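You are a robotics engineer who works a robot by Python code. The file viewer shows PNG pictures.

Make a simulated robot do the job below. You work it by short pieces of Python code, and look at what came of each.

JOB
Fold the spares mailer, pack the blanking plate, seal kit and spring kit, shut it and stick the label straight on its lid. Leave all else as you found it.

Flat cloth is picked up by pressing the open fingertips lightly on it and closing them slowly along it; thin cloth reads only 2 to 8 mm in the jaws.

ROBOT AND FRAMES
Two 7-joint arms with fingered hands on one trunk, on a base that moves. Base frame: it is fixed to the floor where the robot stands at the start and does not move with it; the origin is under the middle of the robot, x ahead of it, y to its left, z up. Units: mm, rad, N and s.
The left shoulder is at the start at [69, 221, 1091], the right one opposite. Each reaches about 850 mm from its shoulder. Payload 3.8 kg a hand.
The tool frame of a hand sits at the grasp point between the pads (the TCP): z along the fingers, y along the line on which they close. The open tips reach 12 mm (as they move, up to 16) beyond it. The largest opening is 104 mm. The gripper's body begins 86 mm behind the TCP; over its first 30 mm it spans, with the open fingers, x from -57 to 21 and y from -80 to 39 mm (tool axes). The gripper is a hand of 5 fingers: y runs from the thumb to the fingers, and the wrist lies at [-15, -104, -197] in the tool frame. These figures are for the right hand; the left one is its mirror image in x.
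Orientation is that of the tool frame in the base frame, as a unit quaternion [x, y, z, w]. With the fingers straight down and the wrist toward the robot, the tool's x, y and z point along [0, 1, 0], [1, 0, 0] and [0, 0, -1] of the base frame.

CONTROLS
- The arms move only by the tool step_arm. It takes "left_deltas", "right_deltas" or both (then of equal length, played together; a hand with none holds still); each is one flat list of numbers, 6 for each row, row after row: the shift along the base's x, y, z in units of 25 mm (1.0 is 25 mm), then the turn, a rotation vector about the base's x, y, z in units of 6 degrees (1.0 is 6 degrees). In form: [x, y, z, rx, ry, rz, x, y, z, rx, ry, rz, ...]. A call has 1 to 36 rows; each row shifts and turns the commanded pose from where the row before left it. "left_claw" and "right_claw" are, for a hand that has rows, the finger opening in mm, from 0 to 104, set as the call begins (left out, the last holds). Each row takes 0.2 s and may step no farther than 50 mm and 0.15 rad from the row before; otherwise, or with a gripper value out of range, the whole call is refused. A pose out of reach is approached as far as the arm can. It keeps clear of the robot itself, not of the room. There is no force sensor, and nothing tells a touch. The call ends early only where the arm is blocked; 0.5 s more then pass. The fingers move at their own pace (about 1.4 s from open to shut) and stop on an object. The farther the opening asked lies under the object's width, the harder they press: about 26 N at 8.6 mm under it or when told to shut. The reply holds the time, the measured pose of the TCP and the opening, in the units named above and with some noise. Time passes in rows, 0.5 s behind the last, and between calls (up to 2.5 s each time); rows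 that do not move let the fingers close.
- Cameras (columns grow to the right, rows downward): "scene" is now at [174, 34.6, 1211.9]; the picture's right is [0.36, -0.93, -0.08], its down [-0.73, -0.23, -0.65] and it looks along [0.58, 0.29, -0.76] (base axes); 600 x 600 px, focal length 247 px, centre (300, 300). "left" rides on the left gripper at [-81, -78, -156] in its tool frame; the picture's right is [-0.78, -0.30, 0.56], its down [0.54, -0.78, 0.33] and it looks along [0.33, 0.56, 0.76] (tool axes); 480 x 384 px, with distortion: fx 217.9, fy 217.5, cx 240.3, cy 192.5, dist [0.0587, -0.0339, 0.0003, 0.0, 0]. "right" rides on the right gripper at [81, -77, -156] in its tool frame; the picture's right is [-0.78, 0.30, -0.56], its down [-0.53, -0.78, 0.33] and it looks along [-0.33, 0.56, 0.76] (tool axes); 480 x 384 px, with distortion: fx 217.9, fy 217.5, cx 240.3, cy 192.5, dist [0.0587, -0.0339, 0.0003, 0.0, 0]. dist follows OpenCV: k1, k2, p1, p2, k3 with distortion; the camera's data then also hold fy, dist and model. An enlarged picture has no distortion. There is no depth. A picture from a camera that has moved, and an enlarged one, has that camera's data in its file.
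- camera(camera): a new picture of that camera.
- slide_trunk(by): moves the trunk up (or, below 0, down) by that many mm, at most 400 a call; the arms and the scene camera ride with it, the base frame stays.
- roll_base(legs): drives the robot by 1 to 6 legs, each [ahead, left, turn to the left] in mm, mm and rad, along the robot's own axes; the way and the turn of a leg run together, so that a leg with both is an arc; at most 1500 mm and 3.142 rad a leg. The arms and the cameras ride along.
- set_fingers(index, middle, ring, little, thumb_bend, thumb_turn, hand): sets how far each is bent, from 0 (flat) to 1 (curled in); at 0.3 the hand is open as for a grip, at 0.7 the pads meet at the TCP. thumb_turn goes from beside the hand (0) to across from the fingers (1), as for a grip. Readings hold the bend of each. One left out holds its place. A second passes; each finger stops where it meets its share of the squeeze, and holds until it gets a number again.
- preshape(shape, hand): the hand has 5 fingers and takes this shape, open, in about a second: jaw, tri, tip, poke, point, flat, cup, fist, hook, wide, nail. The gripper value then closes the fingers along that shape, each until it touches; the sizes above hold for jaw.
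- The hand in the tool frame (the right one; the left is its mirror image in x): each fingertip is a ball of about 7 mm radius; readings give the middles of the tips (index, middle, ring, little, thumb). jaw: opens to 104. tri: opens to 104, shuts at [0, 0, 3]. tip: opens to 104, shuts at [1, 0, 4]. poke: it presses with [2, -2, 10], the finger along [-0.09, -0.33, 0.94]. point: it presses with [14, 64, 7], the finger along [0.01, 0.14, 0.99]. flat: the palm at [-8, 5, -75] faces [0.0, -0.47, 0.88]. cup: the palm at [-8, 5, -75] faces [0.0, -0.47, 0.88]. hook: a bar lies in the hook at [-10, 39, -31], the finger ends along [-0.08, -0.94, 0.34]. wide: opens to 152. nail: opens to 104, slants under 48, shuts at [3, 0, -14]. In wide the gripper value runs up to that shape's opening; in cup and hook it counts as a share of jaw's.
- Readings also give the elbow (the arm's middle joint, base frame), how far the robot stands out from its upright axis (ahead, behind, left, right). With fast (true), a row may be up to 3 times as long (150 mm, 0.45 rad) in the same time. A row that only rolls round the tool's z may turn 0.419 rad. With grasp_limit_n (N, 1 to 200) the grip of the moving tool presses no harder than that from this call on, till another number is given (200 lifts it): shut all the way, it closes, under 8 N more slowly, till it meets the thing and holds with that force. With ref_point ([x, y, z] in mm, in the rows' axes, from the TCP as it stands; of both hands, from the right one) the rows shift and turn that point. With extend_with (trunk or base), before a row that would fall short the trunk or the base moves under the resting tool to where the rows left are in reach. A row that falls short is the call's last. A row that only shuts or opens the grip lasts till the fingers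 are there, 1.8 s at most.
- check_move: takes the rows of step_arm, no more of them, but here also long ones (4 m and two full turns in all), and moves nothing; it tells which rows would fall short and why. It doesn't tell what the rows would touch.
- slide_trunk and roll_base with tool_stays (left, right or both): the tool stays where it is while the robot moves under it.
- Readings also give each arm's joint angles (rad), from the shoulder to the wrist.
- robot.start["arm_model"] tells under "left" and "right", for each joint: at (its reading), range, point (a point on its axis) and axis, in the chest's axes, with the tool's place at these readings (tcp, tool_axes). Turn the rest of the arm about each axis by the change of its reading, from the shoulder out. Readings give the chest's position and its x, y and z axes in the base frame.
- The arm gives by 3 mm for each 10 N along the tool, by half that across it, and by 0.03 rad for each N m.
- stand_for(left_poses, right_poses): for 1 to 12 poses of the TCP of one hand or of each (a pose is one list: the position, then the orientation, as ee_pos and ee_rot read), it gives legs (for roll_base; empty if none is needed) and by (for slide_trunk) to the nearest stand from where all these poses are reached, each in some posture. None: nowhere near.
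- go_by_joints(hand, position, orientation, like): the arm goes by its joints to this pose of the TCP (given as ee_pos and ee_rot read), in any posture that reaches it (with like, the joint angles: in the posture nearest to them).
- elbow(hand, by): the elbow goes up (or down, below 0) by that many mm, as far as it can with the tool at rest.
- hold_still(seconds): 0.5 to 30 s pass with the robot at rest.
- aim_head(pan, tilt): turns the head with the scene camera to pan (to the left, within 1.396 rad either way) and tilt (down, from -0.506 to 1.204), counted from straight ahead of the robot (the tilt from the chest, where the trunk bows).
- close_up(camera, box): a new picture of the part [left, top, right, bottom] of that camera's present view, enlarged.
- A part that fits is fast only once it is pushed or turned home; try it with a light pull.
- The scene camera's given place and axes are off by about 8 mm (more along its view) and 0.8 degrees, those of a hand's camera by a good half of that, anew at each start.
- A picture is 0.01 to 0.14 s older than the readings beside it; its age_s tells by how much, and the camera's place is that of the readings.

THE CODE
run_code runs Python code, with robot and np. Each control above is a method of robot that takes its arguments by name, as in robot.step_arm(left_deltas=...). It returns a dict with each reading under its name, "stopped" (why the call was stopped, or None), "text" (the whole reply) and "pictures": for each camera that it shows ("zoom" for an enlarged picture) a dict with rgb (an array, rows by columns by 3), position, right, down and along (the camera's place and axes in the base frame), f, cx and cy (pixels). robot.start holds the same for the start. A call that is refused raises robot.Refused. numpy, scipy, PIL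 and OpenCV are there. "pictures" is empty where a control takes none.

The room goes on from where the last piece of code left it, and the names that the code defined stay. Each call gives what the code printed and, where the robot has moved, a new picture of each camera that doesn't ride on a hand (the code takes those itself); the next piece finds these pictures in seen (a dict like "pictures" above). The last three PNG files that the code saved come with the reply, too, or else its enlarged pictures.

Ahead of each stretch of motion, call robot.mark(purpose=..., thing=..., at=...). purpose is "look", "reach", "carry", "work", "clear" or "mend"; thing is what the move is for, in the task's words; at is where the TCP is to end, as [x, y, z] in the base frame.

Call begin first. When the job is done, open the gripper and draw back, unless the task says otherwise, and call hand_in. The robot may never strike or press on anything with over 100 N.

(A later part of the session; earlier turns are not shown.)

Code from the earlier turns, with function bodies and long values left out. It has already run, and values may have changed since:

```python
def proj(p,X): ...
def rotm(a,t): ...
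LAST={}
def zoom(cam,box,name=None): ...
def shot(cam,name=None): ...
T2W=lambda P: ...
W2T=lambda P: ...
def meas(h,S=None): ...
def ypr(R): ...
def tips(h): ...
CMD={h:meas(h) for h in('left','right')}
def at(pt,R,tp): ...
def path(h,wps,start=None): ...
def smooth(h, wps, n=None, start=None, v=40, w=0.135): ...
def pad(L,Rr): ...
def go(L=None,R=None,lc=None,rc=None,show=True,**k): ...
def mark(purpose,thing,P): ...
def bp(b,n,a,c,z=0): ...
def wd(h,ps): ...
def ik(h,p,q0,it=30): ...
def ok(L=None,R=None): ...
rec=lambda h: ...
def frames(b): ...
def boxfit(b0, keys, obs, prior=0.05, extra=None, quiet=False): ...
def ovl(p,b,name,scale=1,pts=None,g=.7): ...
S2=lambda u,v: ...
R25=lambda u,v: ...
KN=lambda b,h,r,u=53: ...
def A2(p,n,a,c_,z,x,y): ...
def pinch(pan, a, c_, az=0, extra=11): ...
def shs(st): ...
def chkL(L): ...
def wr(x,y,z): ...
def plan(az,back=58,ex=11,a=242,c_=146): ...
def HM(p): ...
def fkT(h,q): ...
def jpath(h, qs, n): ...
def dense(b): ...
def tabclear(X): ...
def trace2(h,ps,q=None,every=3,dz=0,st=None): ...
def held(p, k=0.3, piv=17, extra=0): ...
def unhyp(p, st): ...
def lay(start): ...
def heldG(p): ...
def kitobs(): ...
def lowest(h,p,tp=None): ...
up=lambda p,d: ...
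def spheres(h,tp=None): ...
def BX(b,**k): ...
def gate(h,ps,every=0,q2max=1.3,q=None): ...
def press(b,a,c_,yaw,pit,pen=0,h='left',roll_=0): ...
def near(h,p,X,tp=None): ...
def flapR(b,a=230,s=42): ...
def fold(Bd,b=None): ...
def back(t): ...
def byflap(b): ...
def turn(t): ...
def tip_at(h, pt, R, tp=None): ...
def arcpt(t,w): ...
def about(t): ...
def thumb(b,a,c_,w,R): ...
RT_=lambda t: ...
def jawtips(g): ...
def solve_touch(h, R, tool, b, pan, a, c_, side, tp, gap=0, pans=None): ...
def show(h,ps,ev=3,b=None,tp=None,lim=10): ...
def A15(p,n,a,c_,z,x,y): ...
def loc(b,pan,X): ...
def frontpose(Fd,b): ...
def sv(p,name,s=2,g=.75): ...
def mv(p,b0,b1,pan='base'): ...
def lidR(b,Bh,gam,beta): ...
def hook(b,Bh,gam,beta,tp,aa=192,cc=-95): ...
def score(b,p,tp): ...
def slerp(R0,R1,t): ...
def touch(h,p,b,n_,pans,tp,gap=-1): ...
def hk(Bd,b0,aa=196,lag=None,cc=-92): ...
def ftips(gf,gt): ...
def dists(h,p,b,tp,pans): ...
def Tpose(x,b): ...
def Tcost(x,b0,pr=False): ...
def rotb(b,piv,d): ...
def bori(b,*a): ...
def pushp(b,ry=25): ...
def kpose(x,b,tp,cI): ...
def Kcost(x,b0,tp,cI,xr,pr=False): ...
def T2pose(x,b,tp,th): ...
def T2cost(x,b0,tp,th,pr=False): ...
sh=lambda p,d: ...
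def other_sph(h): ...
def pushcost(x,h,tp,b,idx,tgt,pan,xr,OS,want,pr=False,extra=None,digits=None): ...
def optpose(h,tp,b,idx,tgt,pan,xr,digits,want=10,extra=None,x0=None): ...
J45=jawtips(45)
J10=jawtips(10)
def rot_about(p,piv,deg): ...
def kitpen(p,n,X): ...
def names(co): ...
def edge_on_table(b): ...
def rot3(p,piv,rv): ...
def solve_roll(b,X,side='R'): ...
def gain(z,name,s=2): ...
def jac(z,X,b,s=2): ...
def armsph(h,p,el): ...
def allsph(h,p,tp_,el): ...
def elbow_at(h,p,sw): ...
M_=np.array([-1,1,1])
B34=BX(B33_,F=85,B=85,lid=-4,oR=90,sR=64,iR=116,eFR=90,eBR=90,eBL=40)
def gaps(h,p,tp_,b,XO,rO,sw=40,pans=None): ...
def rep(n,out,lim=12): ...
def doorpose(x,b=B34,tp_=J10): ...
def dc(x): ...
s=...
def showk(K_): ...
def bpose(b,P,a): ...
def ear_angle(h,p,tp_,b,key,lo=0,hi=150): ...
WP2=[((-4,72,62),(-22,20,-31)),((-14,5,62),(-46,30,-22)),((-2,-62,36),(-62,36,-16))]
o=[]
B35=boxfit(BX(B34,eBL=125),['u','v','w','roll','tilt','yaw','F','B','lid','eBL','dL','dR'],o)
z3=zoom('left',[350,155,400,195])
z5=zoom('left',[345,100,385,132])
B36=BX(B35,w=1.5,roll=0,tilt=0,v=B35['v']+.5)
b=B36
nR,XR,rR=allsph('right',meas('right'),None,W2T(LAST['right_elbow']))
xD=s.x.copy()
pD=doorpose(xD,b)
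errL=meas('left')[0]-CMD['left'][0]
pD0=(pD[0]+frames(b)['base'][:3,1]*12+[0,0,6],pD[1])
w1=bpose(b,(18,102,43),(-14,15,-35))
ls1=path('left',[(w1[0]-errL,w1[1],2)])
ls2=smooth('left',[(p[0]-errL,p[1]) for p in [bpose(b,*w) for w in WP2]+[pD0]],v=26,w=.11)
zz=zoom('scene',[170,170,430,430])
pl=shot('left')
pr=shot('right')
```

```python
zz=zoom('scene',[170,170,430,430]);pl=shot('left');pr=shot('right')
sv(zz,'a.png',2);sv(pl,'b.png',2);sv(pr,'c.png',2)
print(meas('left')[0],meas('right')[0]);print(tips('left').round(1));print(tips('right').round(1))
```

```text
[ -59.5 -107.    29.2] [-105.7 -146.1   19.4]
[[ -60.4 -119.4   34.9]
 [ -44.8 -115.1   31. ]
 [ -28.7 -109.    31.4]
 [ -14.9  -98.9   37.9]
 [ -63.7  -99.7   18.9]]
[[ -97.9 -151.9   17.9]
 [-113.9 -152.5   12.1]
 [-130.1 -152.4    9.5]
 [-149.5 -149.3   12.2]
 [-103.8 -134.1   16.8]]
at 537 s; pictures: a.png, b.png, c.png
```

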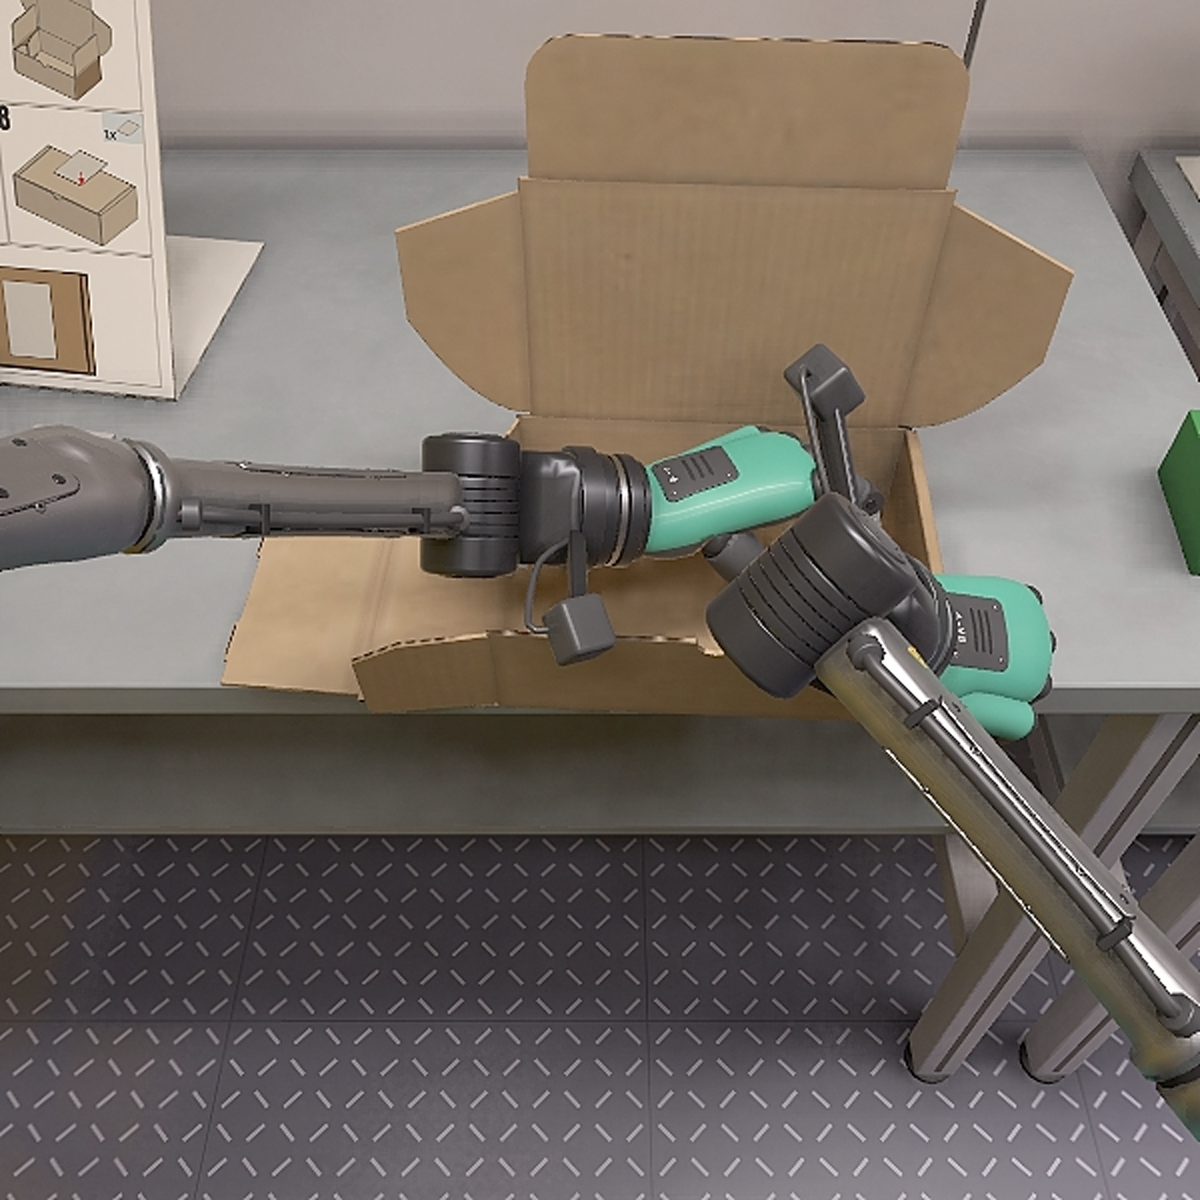

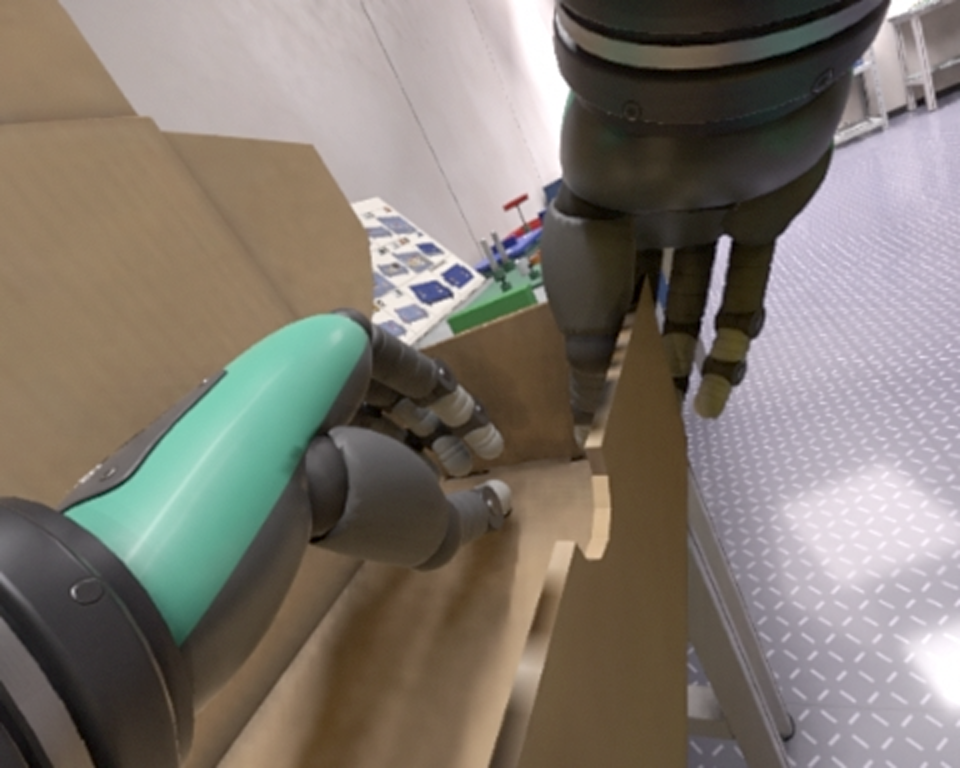

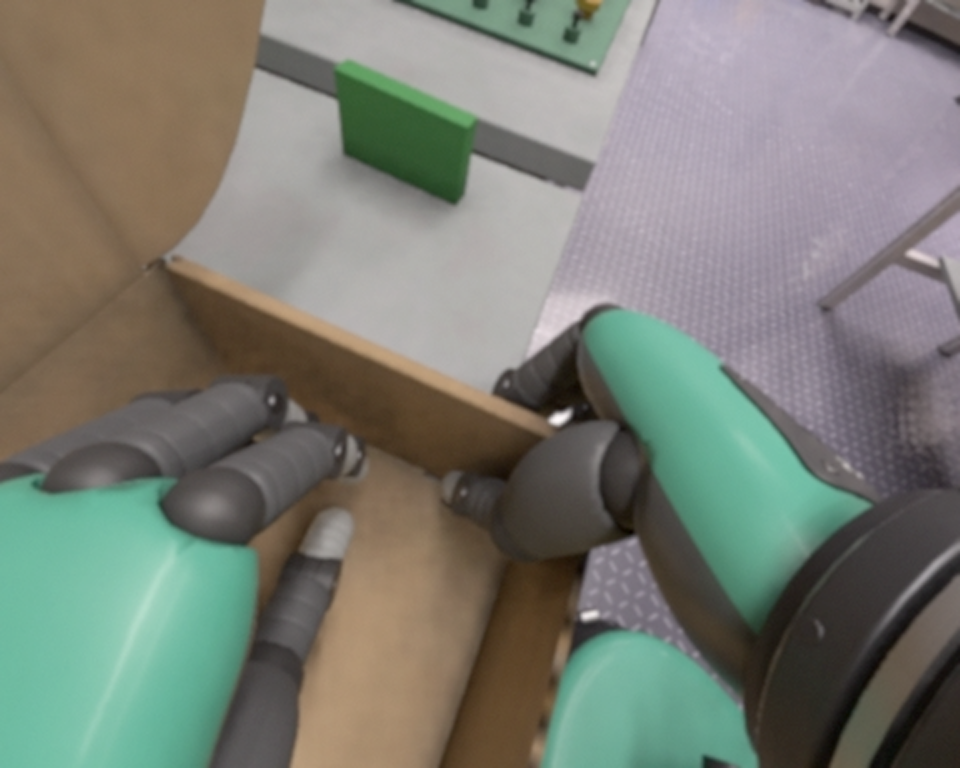

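```python
o=[]
A2(zz,'lid',299,107.5,0,519,177);A2(zz,'lid',299,-107.5,0,957,190);A2(zz,'dR',268,-173.5,0,1075,273);A2(zz,'dL',268,173.5,0,395,231)
A2(zz,'F',-151,115.5,0,490,633);A2(zz,'iL',-70,274,0,222,684);A2(zz,'B',151,115.5,0,520,415);A2(zz,'B',151,-116,0,912,428);A2(zz,'F',-76,115.5,-1.3,497,706)
A2(pr,'B',151,-116,0,172,258);A2(pl,'lid',299,-107.5,0,152,118);A2(pl,'dR',268,-173.5,0,313,145);A2(zz,'eFL',-133,186.5,0,353,658)
B37=boxfit(B36,['u','v','yaw','roll','w','F','B','lid','dL','dR','eFL'],o,extra=lambda b:[(bp(b,'base',0,-119)[2]-1.5)*.7])
ovl(zz,B37,'a.png',2);ovl(pl,B37,'b.png',2);ovl(pr,B37,'c.png',2)
print(loc(B37,'base',tips('left')).round(1));print(loc(B37,'base',tips('right')).round(1))
```

```text
{'u': -56.4, 'v': -28.8, 'yaw': -2.9, 'roll': -0.1, 'w': 3.3, 'F': 84.5, 'B': 89.8, 'lid': -4.8, 'dL': -0.5, 'dR': 19.6, 'eFL': -6.0}
res [0.3 0.9 0.6 0.5 1.5 0.3 2.  2.1 1.  1.3 0.4 1.3 0.5]
[[  0.7 -90.8  31.5]
 [ 16.  -85.7  27.6]
 [ 31.8 -78.8  27.9]
 [ 45.1 -68.   34.5]
 [ -3.7 -71.2  15.5]]
[[ -35.1 -125.1   14.3]
 [ -51.  -126.5    8.6]
 [ -67.2 -127.3    6. ]
 [ -86.8 -125.2    8.7]
 [ -42.  -107.6   13.3]]
at 537 s; pictures: a.png, b.png, c.png
```

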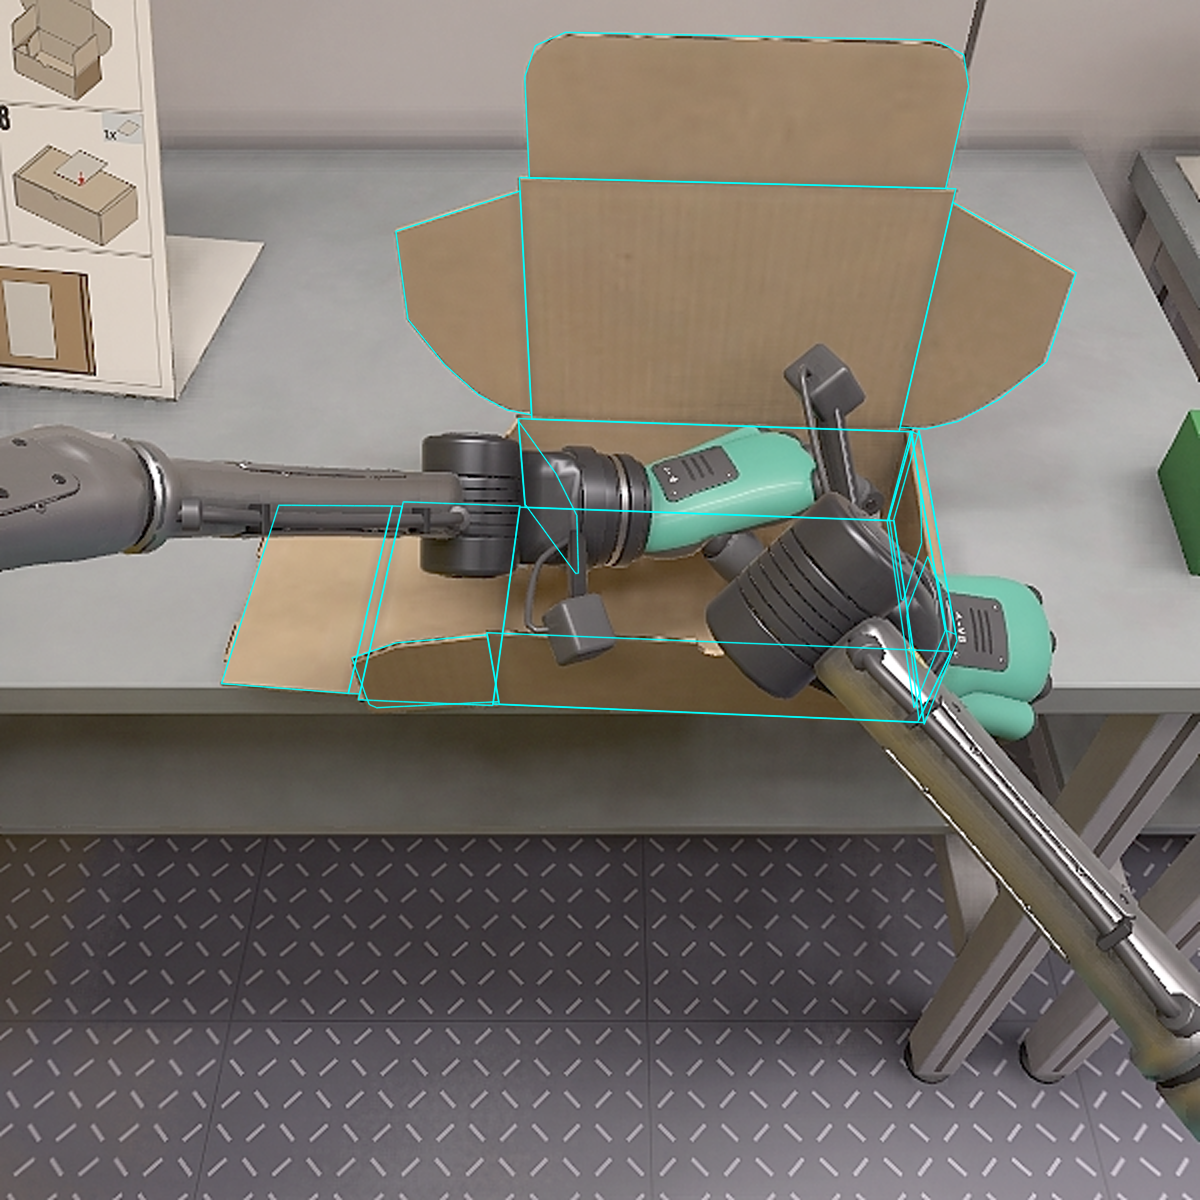

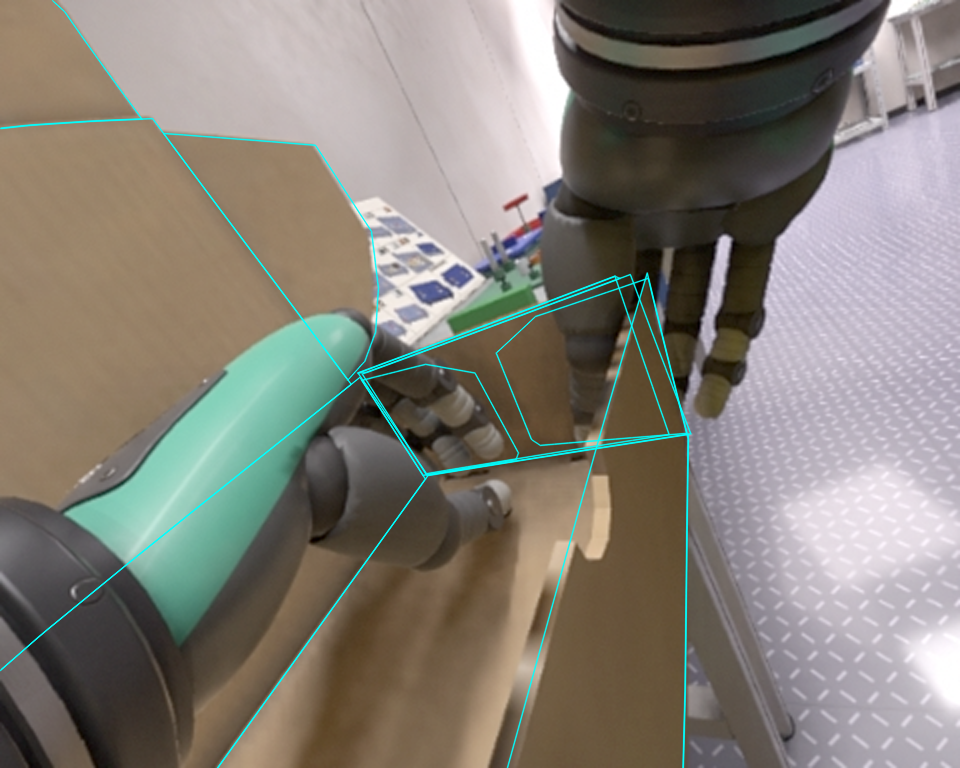

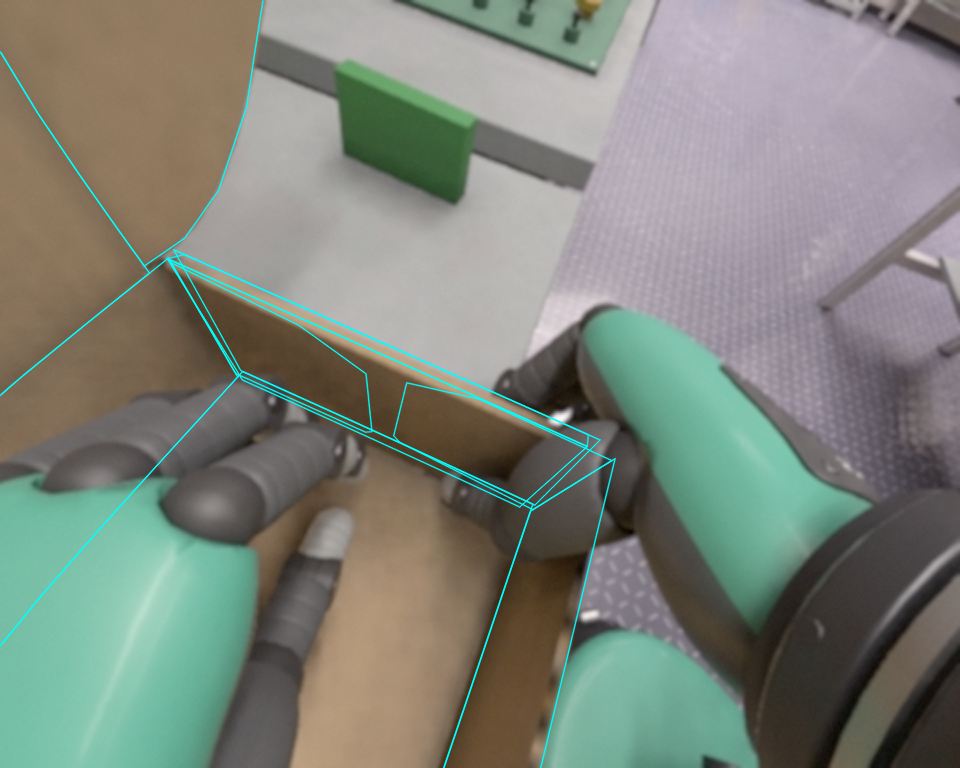

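```python
B37['w']=1.5;B37['roll']=0;b=B37
pD=doorpose(xD,b);print(pD[0].round(1),ypr(pD[1]))
print('left now',meas('left')[0]-CMD['left'][0],'right',meas('right')[0]-CMD['right'][0])
tl=np.array(LAST['left_fingertips']);print(tl, J10*M_)
print(loc(b,'base',tl@pD[1].T+pD[0]).round(1))
tr=np.array(LAST['right_fingertips'])
nR,XR,rR=allsph('right',meas('right'),tr,W2T(LAST['right_elbow']))
n,out=gaps('left',pD,J10,b,XR,rR,sw=40,pans=['F','B','lid','dR','dL','iR','sR','base','eBL'])
print(rep(n,out,15))
print(W2T(LAST['left_elbow']),elbow_at('left',pD,40))
```

```text
[ -57.  -119.8   22. ] [-68.4  36.8 -14.9]
left now [ 1.8 -2.7  3.6] right [ 2.8 -1.7  1.7]
[[ -5.2  12.2   3.5]
 [ 11.4  11.8   3.9]
 [ 28.1  12.8  -0.1]
 [ 42.5  13.9 -11.5]
 [ -0.1 -12.9   3.2]] [[ -6.   12.    3.9]
 [ 11.   12.    4. ]
 [ 27.1  13.    0. ]
 [ 42.1  14.5 -12.7]
 [ -0.  -13.    2.9]]
[[   3.3 -103.4   26.2]
 [  18.8  -99.    22.2]
 [  34.8  -92.8   22.5]
 [  48.7  -82.7   29. ]
 [  -0.3  -83.6   10.4]]
{'F': ('arm', 14.6), 'B': ('little', 7.8), 'lid': ('little', 7.8), 'iR': ('index', -0.5), 'sR': ('index', 7.6), 'base': ('thumbtip', 1.8), 'eBL': ('wrist', 5.7), 'table': ('thumbtip', 4.5)}
[-290.1  255.4  312. ] [-343.7  212.9  226.6]
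at 537 s; pictures: none, as the robot has not moved
```

```python
eL=np.array([1.8,-2.7,3.6])
Rb=rotm([0,0,1],np.radians(b['yaw']))
p1=(pD[0]-eL+Rb@[0,0.5,3],pD[1]);p2=(pD[0]-eL+Rb@[0,-1.5,-3.5],pD[1])
L=path('left',[(*p1,2),(*p2,2)]);ok(L)
mark('work','right inner wall of the mailer (hold it out against the ears)',pD[0])
go(L)
print(meas('left')[0]-CMD['left'][0],loc(b,'base',tips('left')).round(1))
zz=zoom('scene',[170,170,430,430]);pl=shot('left');pr=shot('right')
ovl(zz,b,'a.png',2);sv(pl,'b.png',2);sv(pr,'c.png',2)
```

```text
check 4 rows: every row is in reach
left fingertips at the last pose, as now bent (base frame): [[652.0, -181.0, 874.0], [666.0, -173.0, 870.0], [680.0, -162.0, 870.0], [691.0, -148.0, 877.0], [644.0, -163.0, 858.0]]
t 537.8 stopped None
  left [ -56.2 -118.6   19.8] [-68.   37.2 -15.1] err [ 2.6 -0.   4.9] grip 10.2 elbow [-303.  222.  289.] q [ 122   -1 -214   58   55   78  114]
  right [-105.8 -146.1   19.3] [-87.7  -0.8  24.8] err [ 2.7 -1.6  1.6] grip 1.2 elbow [-468. -235.  144.] q [  30   22  -62  172  -43 -181  215]
[ 2.6 -0.   4.9] [[   4.  -102.1   24.1]
 [  19.5  -97.2   21.6]
 [  35.5  -91.5   20.3]
 [  49.4  -81.2   26.7]
 [   0.4  -83.9   10.6]]
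at 538 s; pictures: scene, a.png, b.png, c.png
```

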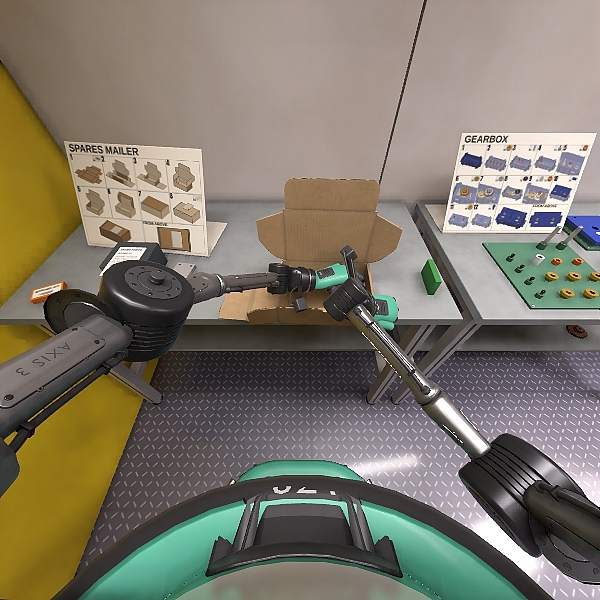

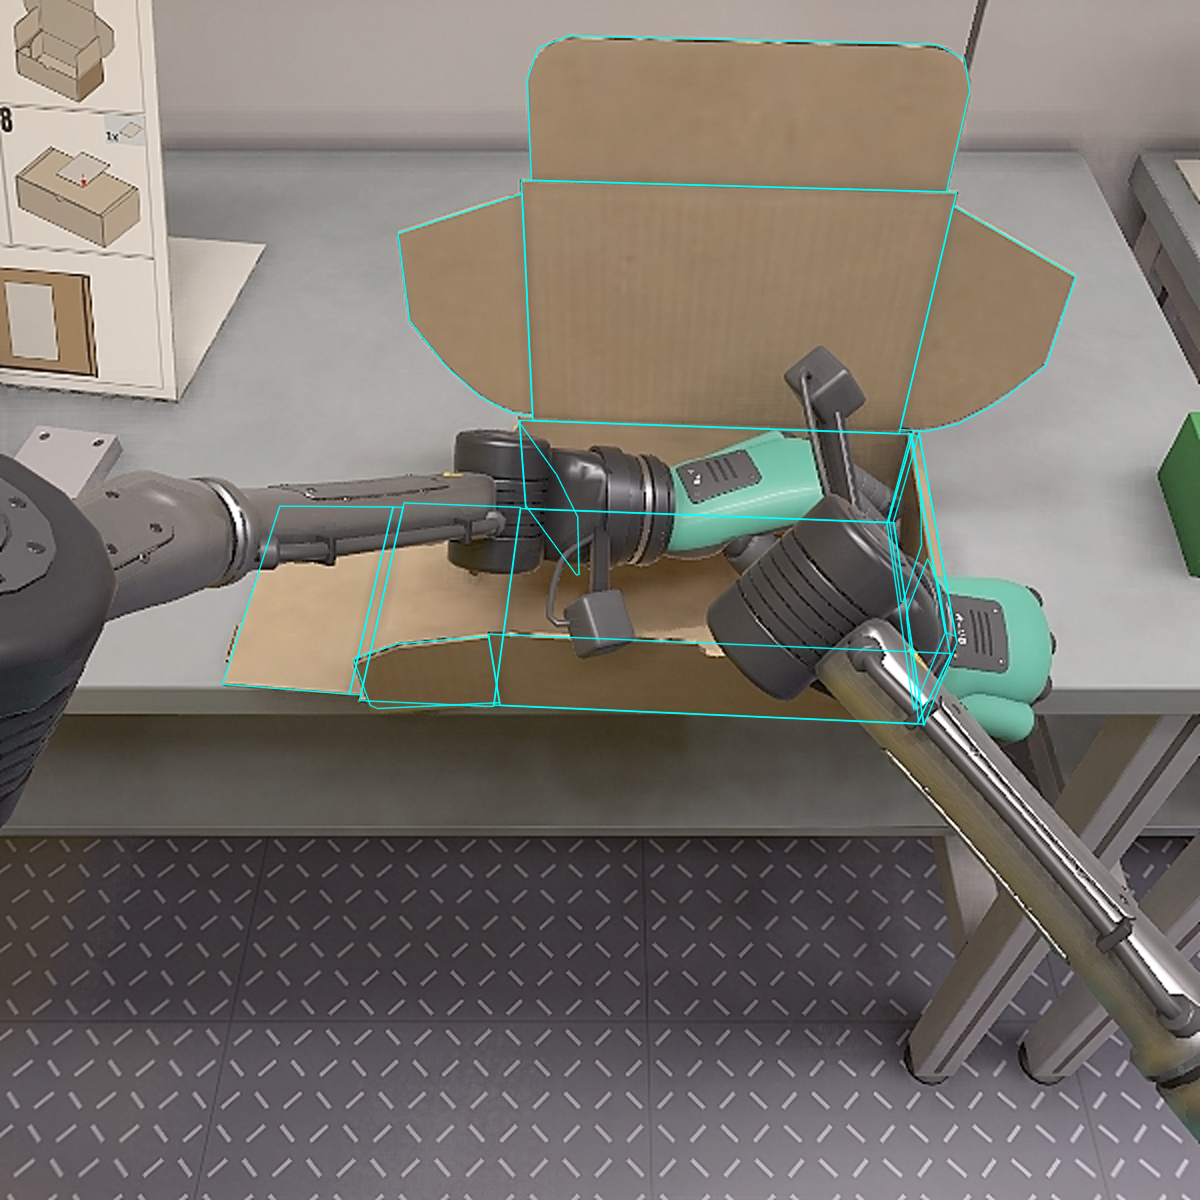

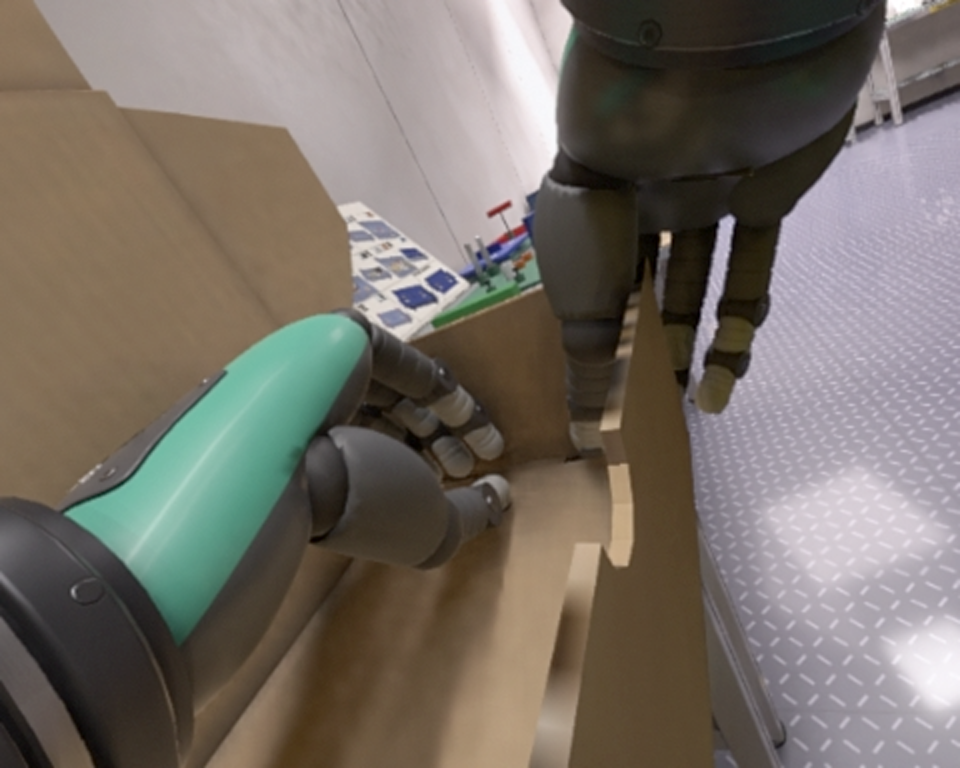

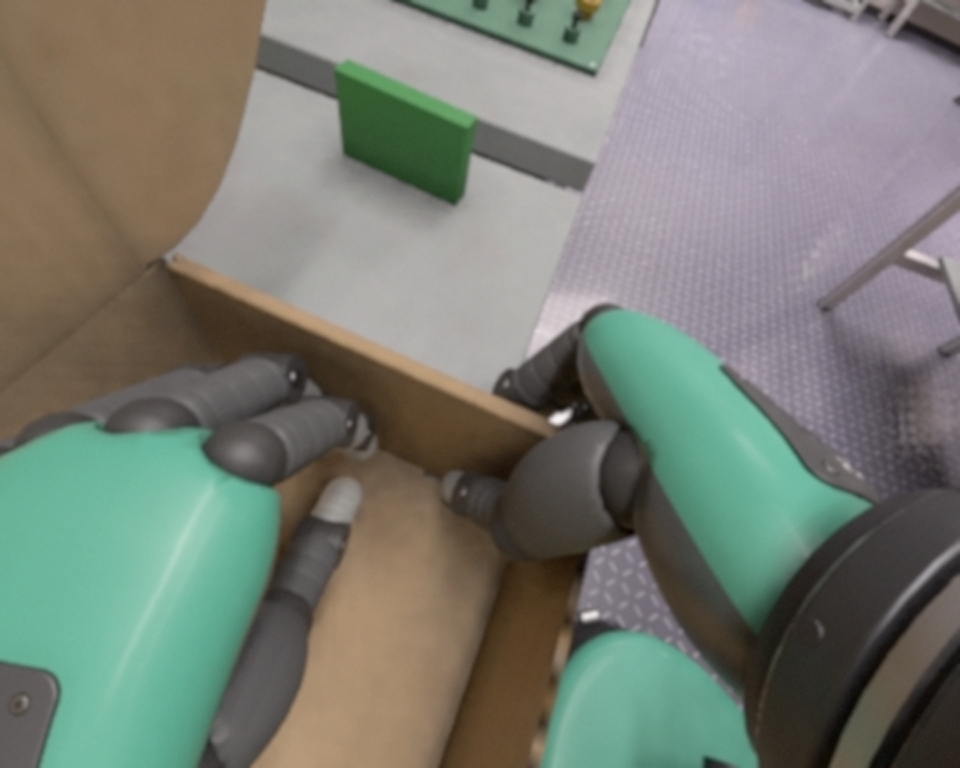

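```python
z1=zoom('right',[140,170,260,266]);z2=zoom('left',[200,170,320,266]);gain(z1,'a.png');gain(z2,'b.png')
print(np.array(LAST['left_fingertips']))
for z in (z1,z2): print(proj(z,T2W(tips('left'))).round()*2)
```

```text
[[ -5.2  12.2   3.5]
 [ 11.2  12.4   2.4]
 [ 28.1  12.8  -0.1]
 [ 42.5  13.9 -11.5]
 [ -1.  -10.3   2.2]]
[[ 302.  416.]
 [ 144.  402.]
 [ -26.  390.]
 [-232.  390.]
 [ 250.  628.]]
[[342. 416.]
 [228. 480.]
 [106. 542.]
 [-50. 574.]
 [368. 610.]]
at 538 s; pictures: a.png, b.png
```

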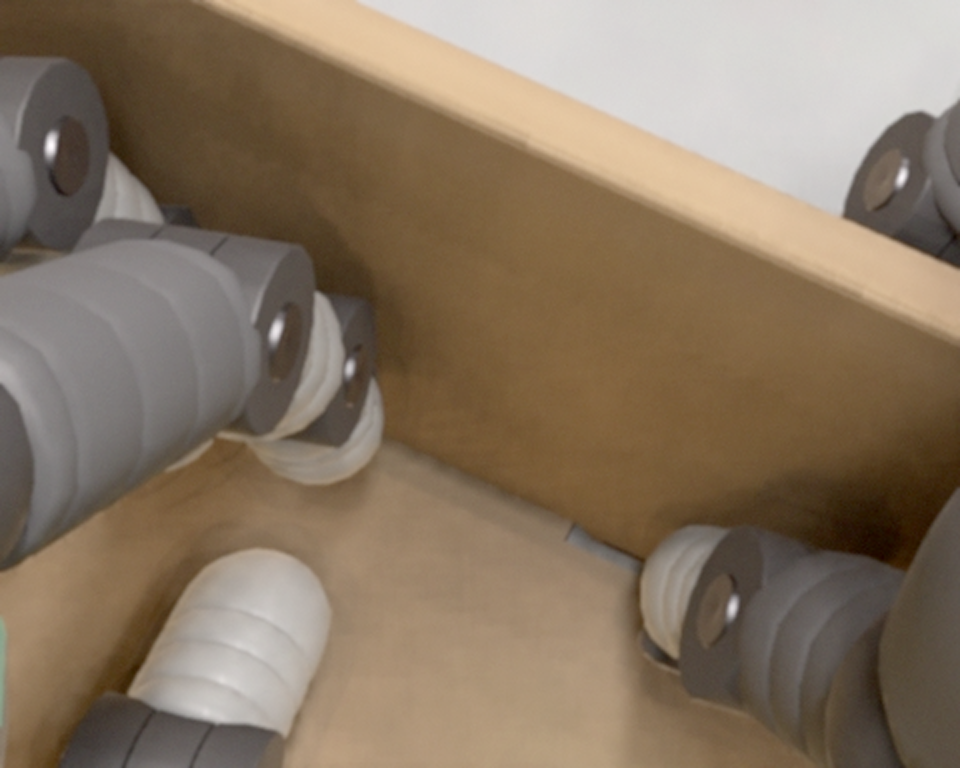

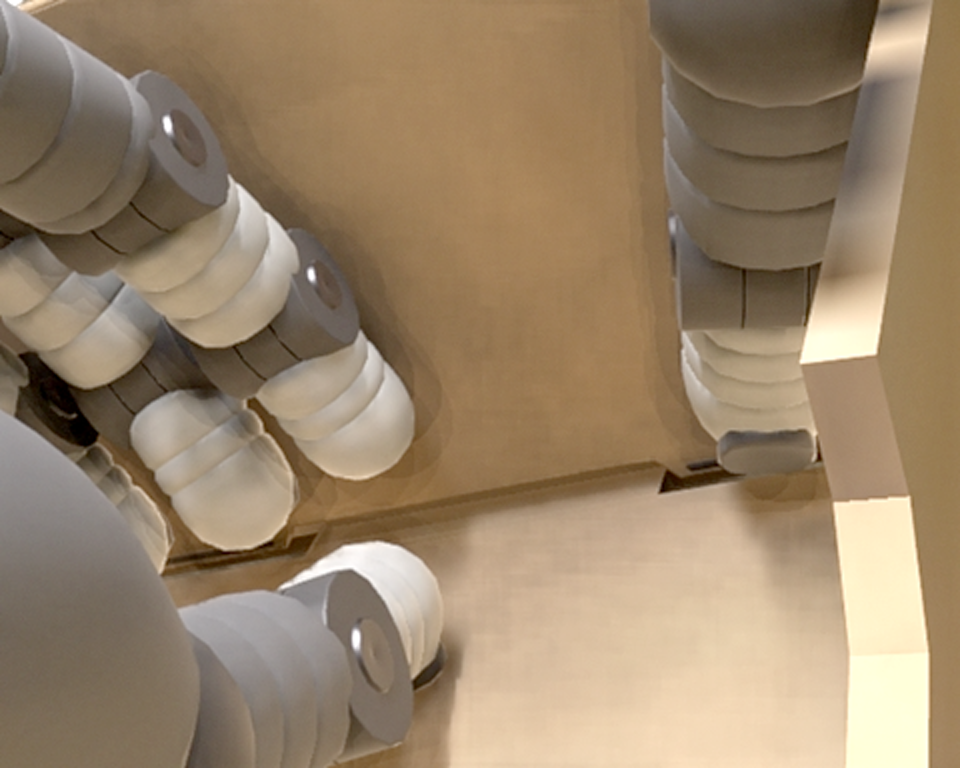

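```python
b=B37
tl=np.array(LAST['left_fingertips'])
nL,XL,rL=allsph('left',meas('left'),tl*M_,W2T(LAST['left_elbow']))
J36=jawtips(36)
# where is the ridge in the right arm's own readings: use the pinch
tR=loc(b,'base',tips('right'));print(tR.round(1))
for ang in [(-85,-10,15),(-85,-10,22),(-85,-15,15),(-85,-5,15)]:
  for a_ in (-22,-10):
    pP=at(bp(b,'base',a_,-113.5,88),bori(b,*ang),J36[4])
    n,out=gaps('right',pP,J36,b,XL,rL,sw=40,pans=['F','B','lid','dR','iR','sR','oR'])
    q,e,el=ik('right',pP,LAST['right_joint angles'])
    X=dict(zip(*spheres('right',J36)[:2]))
    print(ang,a_,rep(n,out,15),np.round(q*100),round(e,3),loc(b,'base',J36@pP[1].T+pP[0]).round(0).tolist())
```

```text
[[ -35.2 -125.    16.3]
 [ -51.1 -126.5   10.5]
 [ -67.3 -127.2    7.9]
 [ -86.9 -125.1   10.6]
 [ -42.2 -108.3   16.3]]
(-85, -10, 15) -22 {'iR': ('thumbtip', 1.0), 'sR': ('thumbtip', 1.0), 'oR': ('thumbtip', 5.0)} [  46.   19.  -41.  174.  -22. -199.  187.] 0.0 [[-12.0, -163.0, 80.0], [-28.0, -164.0, 75.0], [-45.0, -166.0, 75.0], [-63.0, -170.0, 84.0], [-22.0, -113.0, 88.0]]
(-85, -10, 15) -10 {'iR': ('thumbtip', 1.0), 'sR': ('thumbtip', 1.0), 'oR': ('thumbtip', 5.0)} [  49.   18.  -41.  169.  -21. -197.  187.] 0.0 [[0.0, -163.0, 80.0], [-16.0, -164.0, 75.0], [-33.0, -166.0, 75.0], [-51.0, -170.0, 84.0], [-10.0, -113.0, 88.0]]
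(-85, -10, 22) -22 {'iR': ('thumbtip', 1.0), 'sR': ('thumbtip', 1.0), 'oR': ('thumbtip', 5.0)} [  39.   22.  -43.  183.  -24. -191.  196.] 0.0 [[-12.0, -163.0, 80.0], [-27.0, -163.0, 74.0], [-44.0, -165.0, 71.0], [-63.0, -169.0, 79.0], [-22.0, -114.0, 88.0]]
(-85, -10, 22) -10 {'iR': ('thumbtip', 1.0), 'sR': ('thumbtip', 1.0), 'oR': ('thumbtip', 5.0)} [  42.   21.  -43.  178.  -23. -190.  196.] 0.0 [[0.0, -163.0, 80.0], [-15.0, -163.0, 74.0], [-32.0, -165.0, 71.0], [-51.0, -169.0, 79.0], [-10.0, -113.0, 88.0]]
(-85, -15, 15) -22 {'iR': ('thumbtip', 1.0), 'sR': ('thumbtip', 1.0), 'oR': ('thumbtip', 5.0)} [  44.   19.  -35.  176.  -14. -197.  187.] 0.0 [[-12.0, -162.0, 75.0], [-28.0, -162.0, 71.0], [-45.0, -165.0, 70.0], [-63.0, -169.0, 80.0], [-22.0, -114.0, 88.0]]
(-85, -15, 15) -10 {'iR': ('thumbtip', 1.0), 'sR': ('thumbtip', 1.0), 'oR': ('thumbtip', 5.0)} [  47.   18.  -35.  171.  -14. -195.  187.] 0.0 [[0.0, -162.0, 75.0], [-16.0, -162.0, 71.0], [-33.0, -165.0, 70.0], [-51.0, -169.0, 80.0], [-10.0, -113.0, 88.0]]
(-85, -5, 15) -22 {'iR': ('thumbtip', 1.0), 'sR': ('thumbtip', 1.0), 'oR': ('thumbtip', 5.0)} [  47.   17.  -45.  172.  -31. -201.  185.] 0.0 [[-12.0, -164.0, 84.0], [-28.0, -165.0, 79.0], [-45.0, -167.0, 79.0], [-63.0, -170.0, 89.0], [-22.0, -114.0, 88.0]]
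(-85, -5, 15) -10 {'iR': ('thumbtip', 1.0), 'sR': ('thumbtip', 1.0), 'oR': ('thumbtip', 5.0)} [  51.   18.  -46.  167.  -28. -199.  187.] 0.0 [[0.0, -164.0, 84.0], [-16.0, -165.0, 79.0], [-33.0, -167.0, 79.0], [-51.0, -170.0, 89.0], [-10.0, -113.0, 88.0]]
at 538 s; pictures: none, as the robot has not moved
```

```python
eR=np.array([2,-0.5,-4.])
RP=bori(b,-85,-12,22)
def thumbat(a,c,h,R=RP,tp=J36[4]): 
    p=at(bp(b,'base',a,c,h),R,tp);return (p[0]-eR,R)
c0=CMD['right']
pa=(c0[0]+[0,0,7],c0[1])
Rm=slerp(c0[1],RP,.5) if 'slerp' in globals() else RP
R=path('right',[(*pa,3)])+smooth('right',[thumbat(-36,-92,55,Rm),thumbat(-22,-98,94),thumbat(-12,-113.5,94)],n=7,start=pa)
L=path('left',[(CMD['left'][0]+Rb@[0,-2.5,-2.5],CMD['left'][1],1)])
for p in R[2:]:
    n,out=gaps('right',(p[0]+eR,p[1]),J36,b,XL,rL,sw=40,pans=['F','B','lid','dR','iR','sR','oR']);print(rep(n,out,10))
gate('right',R)
ok(*pad(L,R)[:2])
```

```text
{'F': ('thenar', -2.1), 'iR': ('thenar', 5.0), 'sR': ('thenar', 5.0), 'table': ('middletip', 4.4)}
{'F': ('thenar', 8.4), 'iR': ('thenar', 8.4), 'sR': ('thenar', 8.4)}
{}
{}
{}
{}
{}
{'iR': ('thumbtip', 7.0), 'sR': ('thumbtip', 7.0)}
right end q [  42.   21.  -40.  181.  -21. -192.  195.] bad []
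check 10 rows: every row is in reach
left fingertips at the last pose, as now bent (base frame): [[653.0, -184.0, 871.0], [667.0, -175.0, 868.0], [681.0, -165.0, 868.0], [692.0, -150.0, 875.0], [645.0, -167.0, 858.0]]
right fingertips at the last pose, as now bent (base frame): [[659.0, -222.0, 938.0], [643.0, -226.0, 934.0], [626.0, -231.0, 932.0], [607.0, -235.0, 936.0], [647.0, -208.0, 941.0]]
at 538 s; pictures: scene
```

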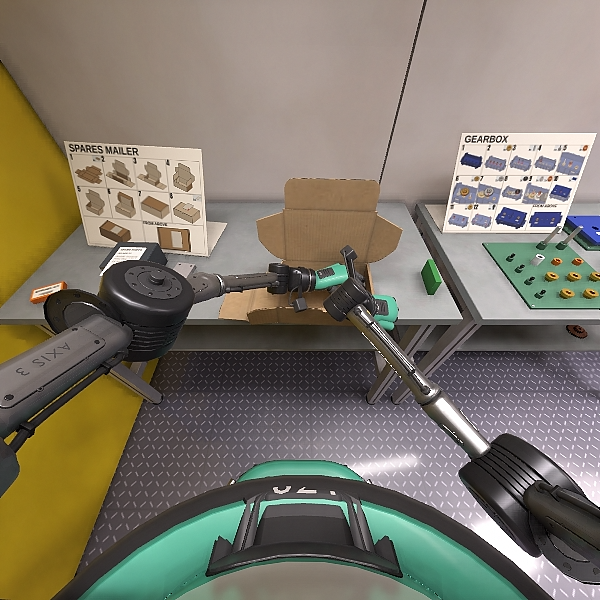

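```python
go(L)
print(loc(b,'base',tips('left')).round(1),np.array(LAST['left_fingertips']))
mark('reach','top of the right side wall of the mailer',R[-1][0])
go(None,R,rc=36)
print(loc(b,'base',tips('right')).round(1))
zz=zoom('scene',[170,170,430,430]);pl=shot('left');pr=shot('right')
ovl(zz,b,'a.png',2);sv(pl,'b.png',2);sv(pr,'c.png',2)
```

```text
t 538.5 stopped None
  left [ -56.4 -120.    18.8] [-68.   37.4 -15. ] err [2.6 1.1 6.4] grip 8.3 elbow [-300.  217.  290.] q [ 122   -2 -214   57   55   79  114]
  right [-105.8 -145.9   19.4] [-87.7  -0.8  24.8] err [ 2.8 -1.5  1.7] grip 0.7 elbow [-468. -235.  144.] q [  30   22  -62  172  -43 -181  215]
[[   2.6 -103.7   22.1]
 [  19.4  -98.8   18.6]
 [  35.4  -92.8   19.4]
 [  49.2  -82.5   25.8]
 [   0.3  -85.4    9.6]] [[ -6.3  11.3   4.4]
 [ 11.6  11.3   4.1]
 [ 28.1  12.8  -0.1]
 [ 42.5  13.9 -11.5]
 [ -1.  -10.3   2.2]]
t 541.7 stopped None
  left [ -55.8 -123.6   18.6] [-68.1  37.5 -15.2] err [ 3.2 -2.5  6.2] grip 10.1 elbow [-304.  216.  289.] q [ 121   -3 -214   56   55   79  115]
  right [ -75.3 -167.4   91.8] [-88.6 -11.   22.2] err [ 0.9 -0.5 -4.7] grip 35.2 elbow [-433. -239.  154.] q [  42   21  -42  180  -23 -192  197]
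[[  -3.4 -163.1   84.4]
 [ -19.  -163.2   77.2]
 [ -35.  -163.4   75.3]
 [ -53.2 -168.    80.2]
 [ -11.7 -113.3   92.7]]
at 542 s; pictures: scene, a.png, b.png, c.png
```

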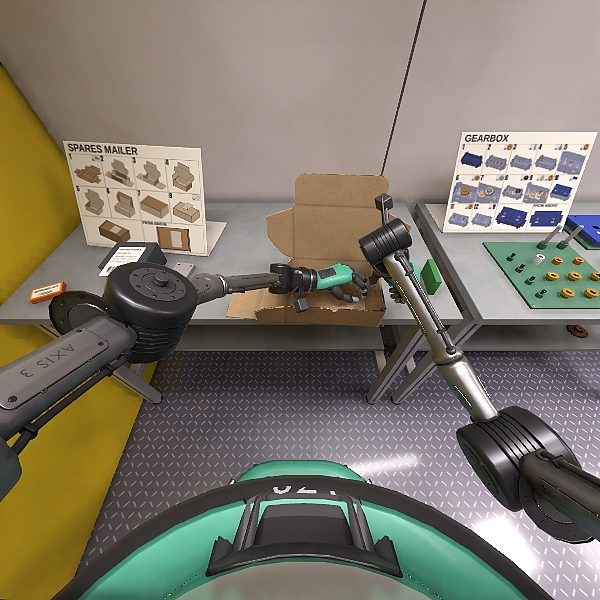

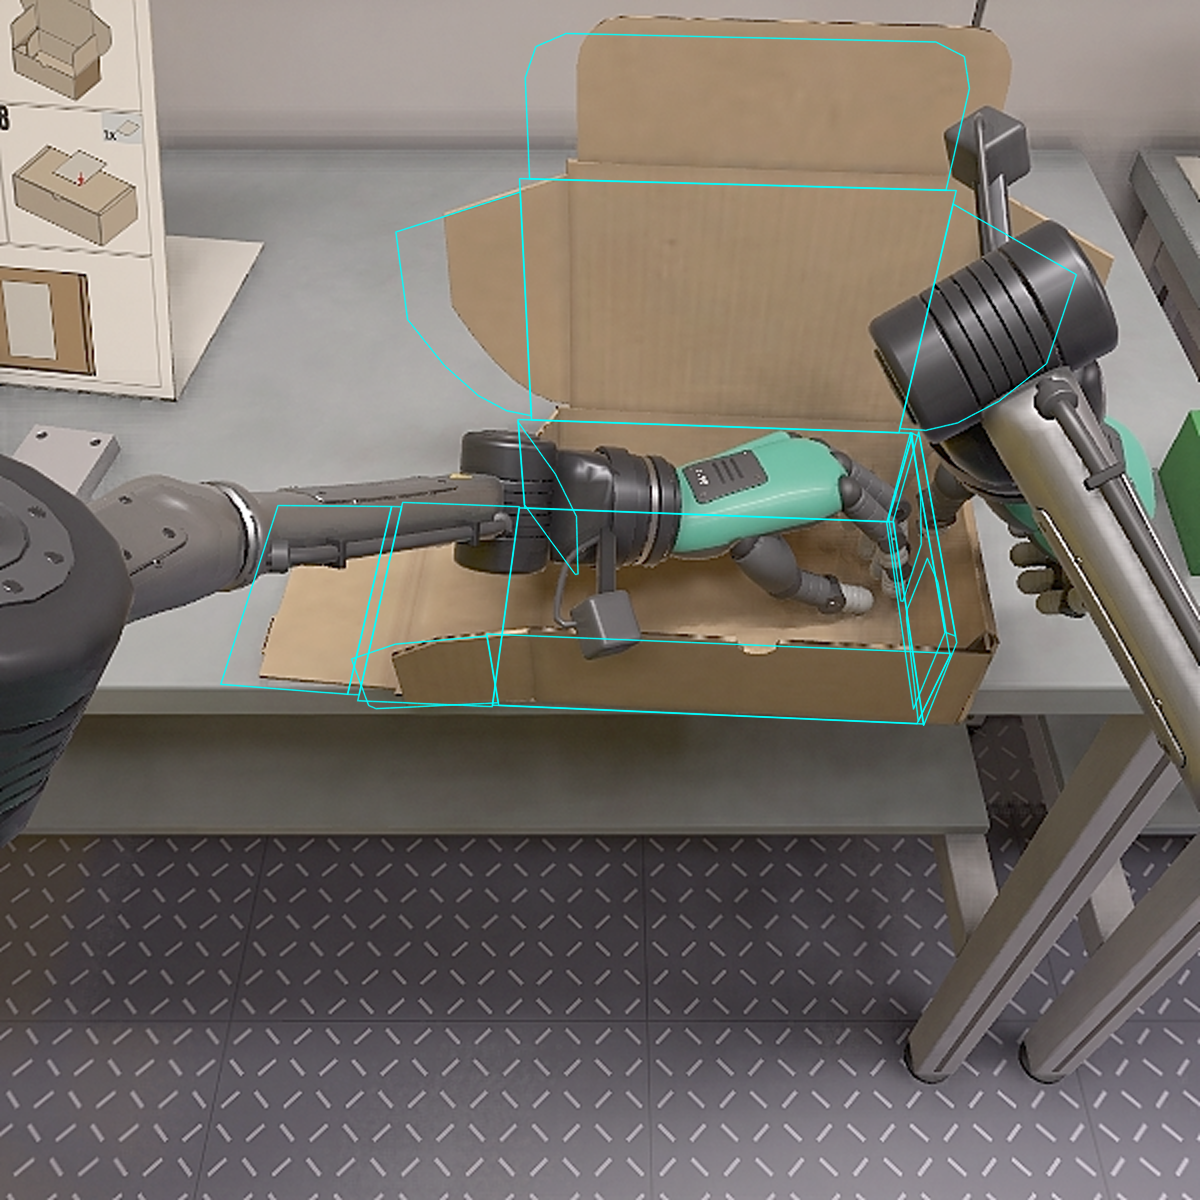

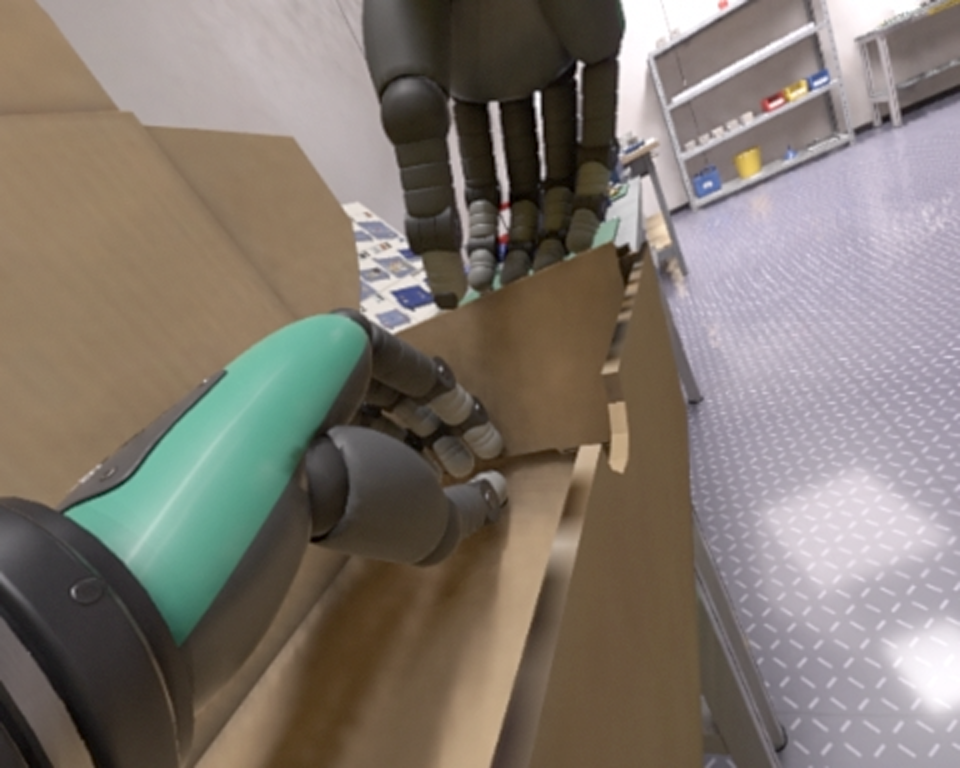

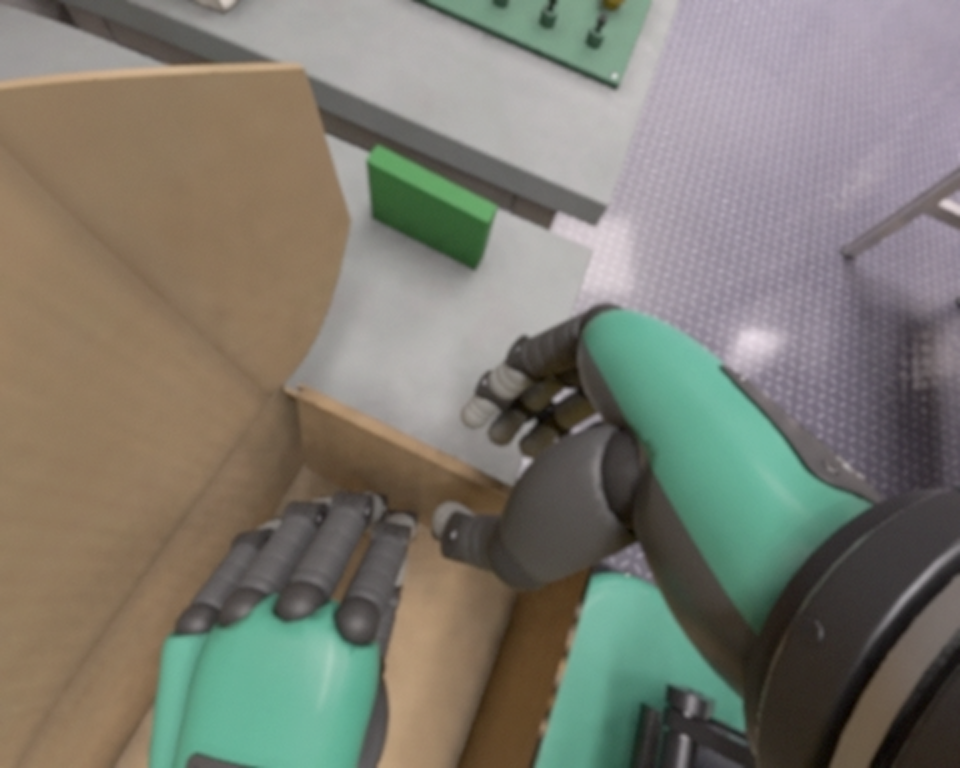

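```python
z1=zoom('scene',[345,250,415,335]);gain(z1,'a.png');z2=zoom('left',[200,100,360,250]);gain(z2,'b.png');z3=zoom('right',[130,170,290,298]);gain(z3,'c.png')
print(z1['rgb'].shape,z2['rgb'].shape,z3['rgb'].shape)
```

```text
(600, 600, 3) (384, 480, 3) (384, 480, 3)
at 542 s; pictures: a.png, b.png, c.png
```

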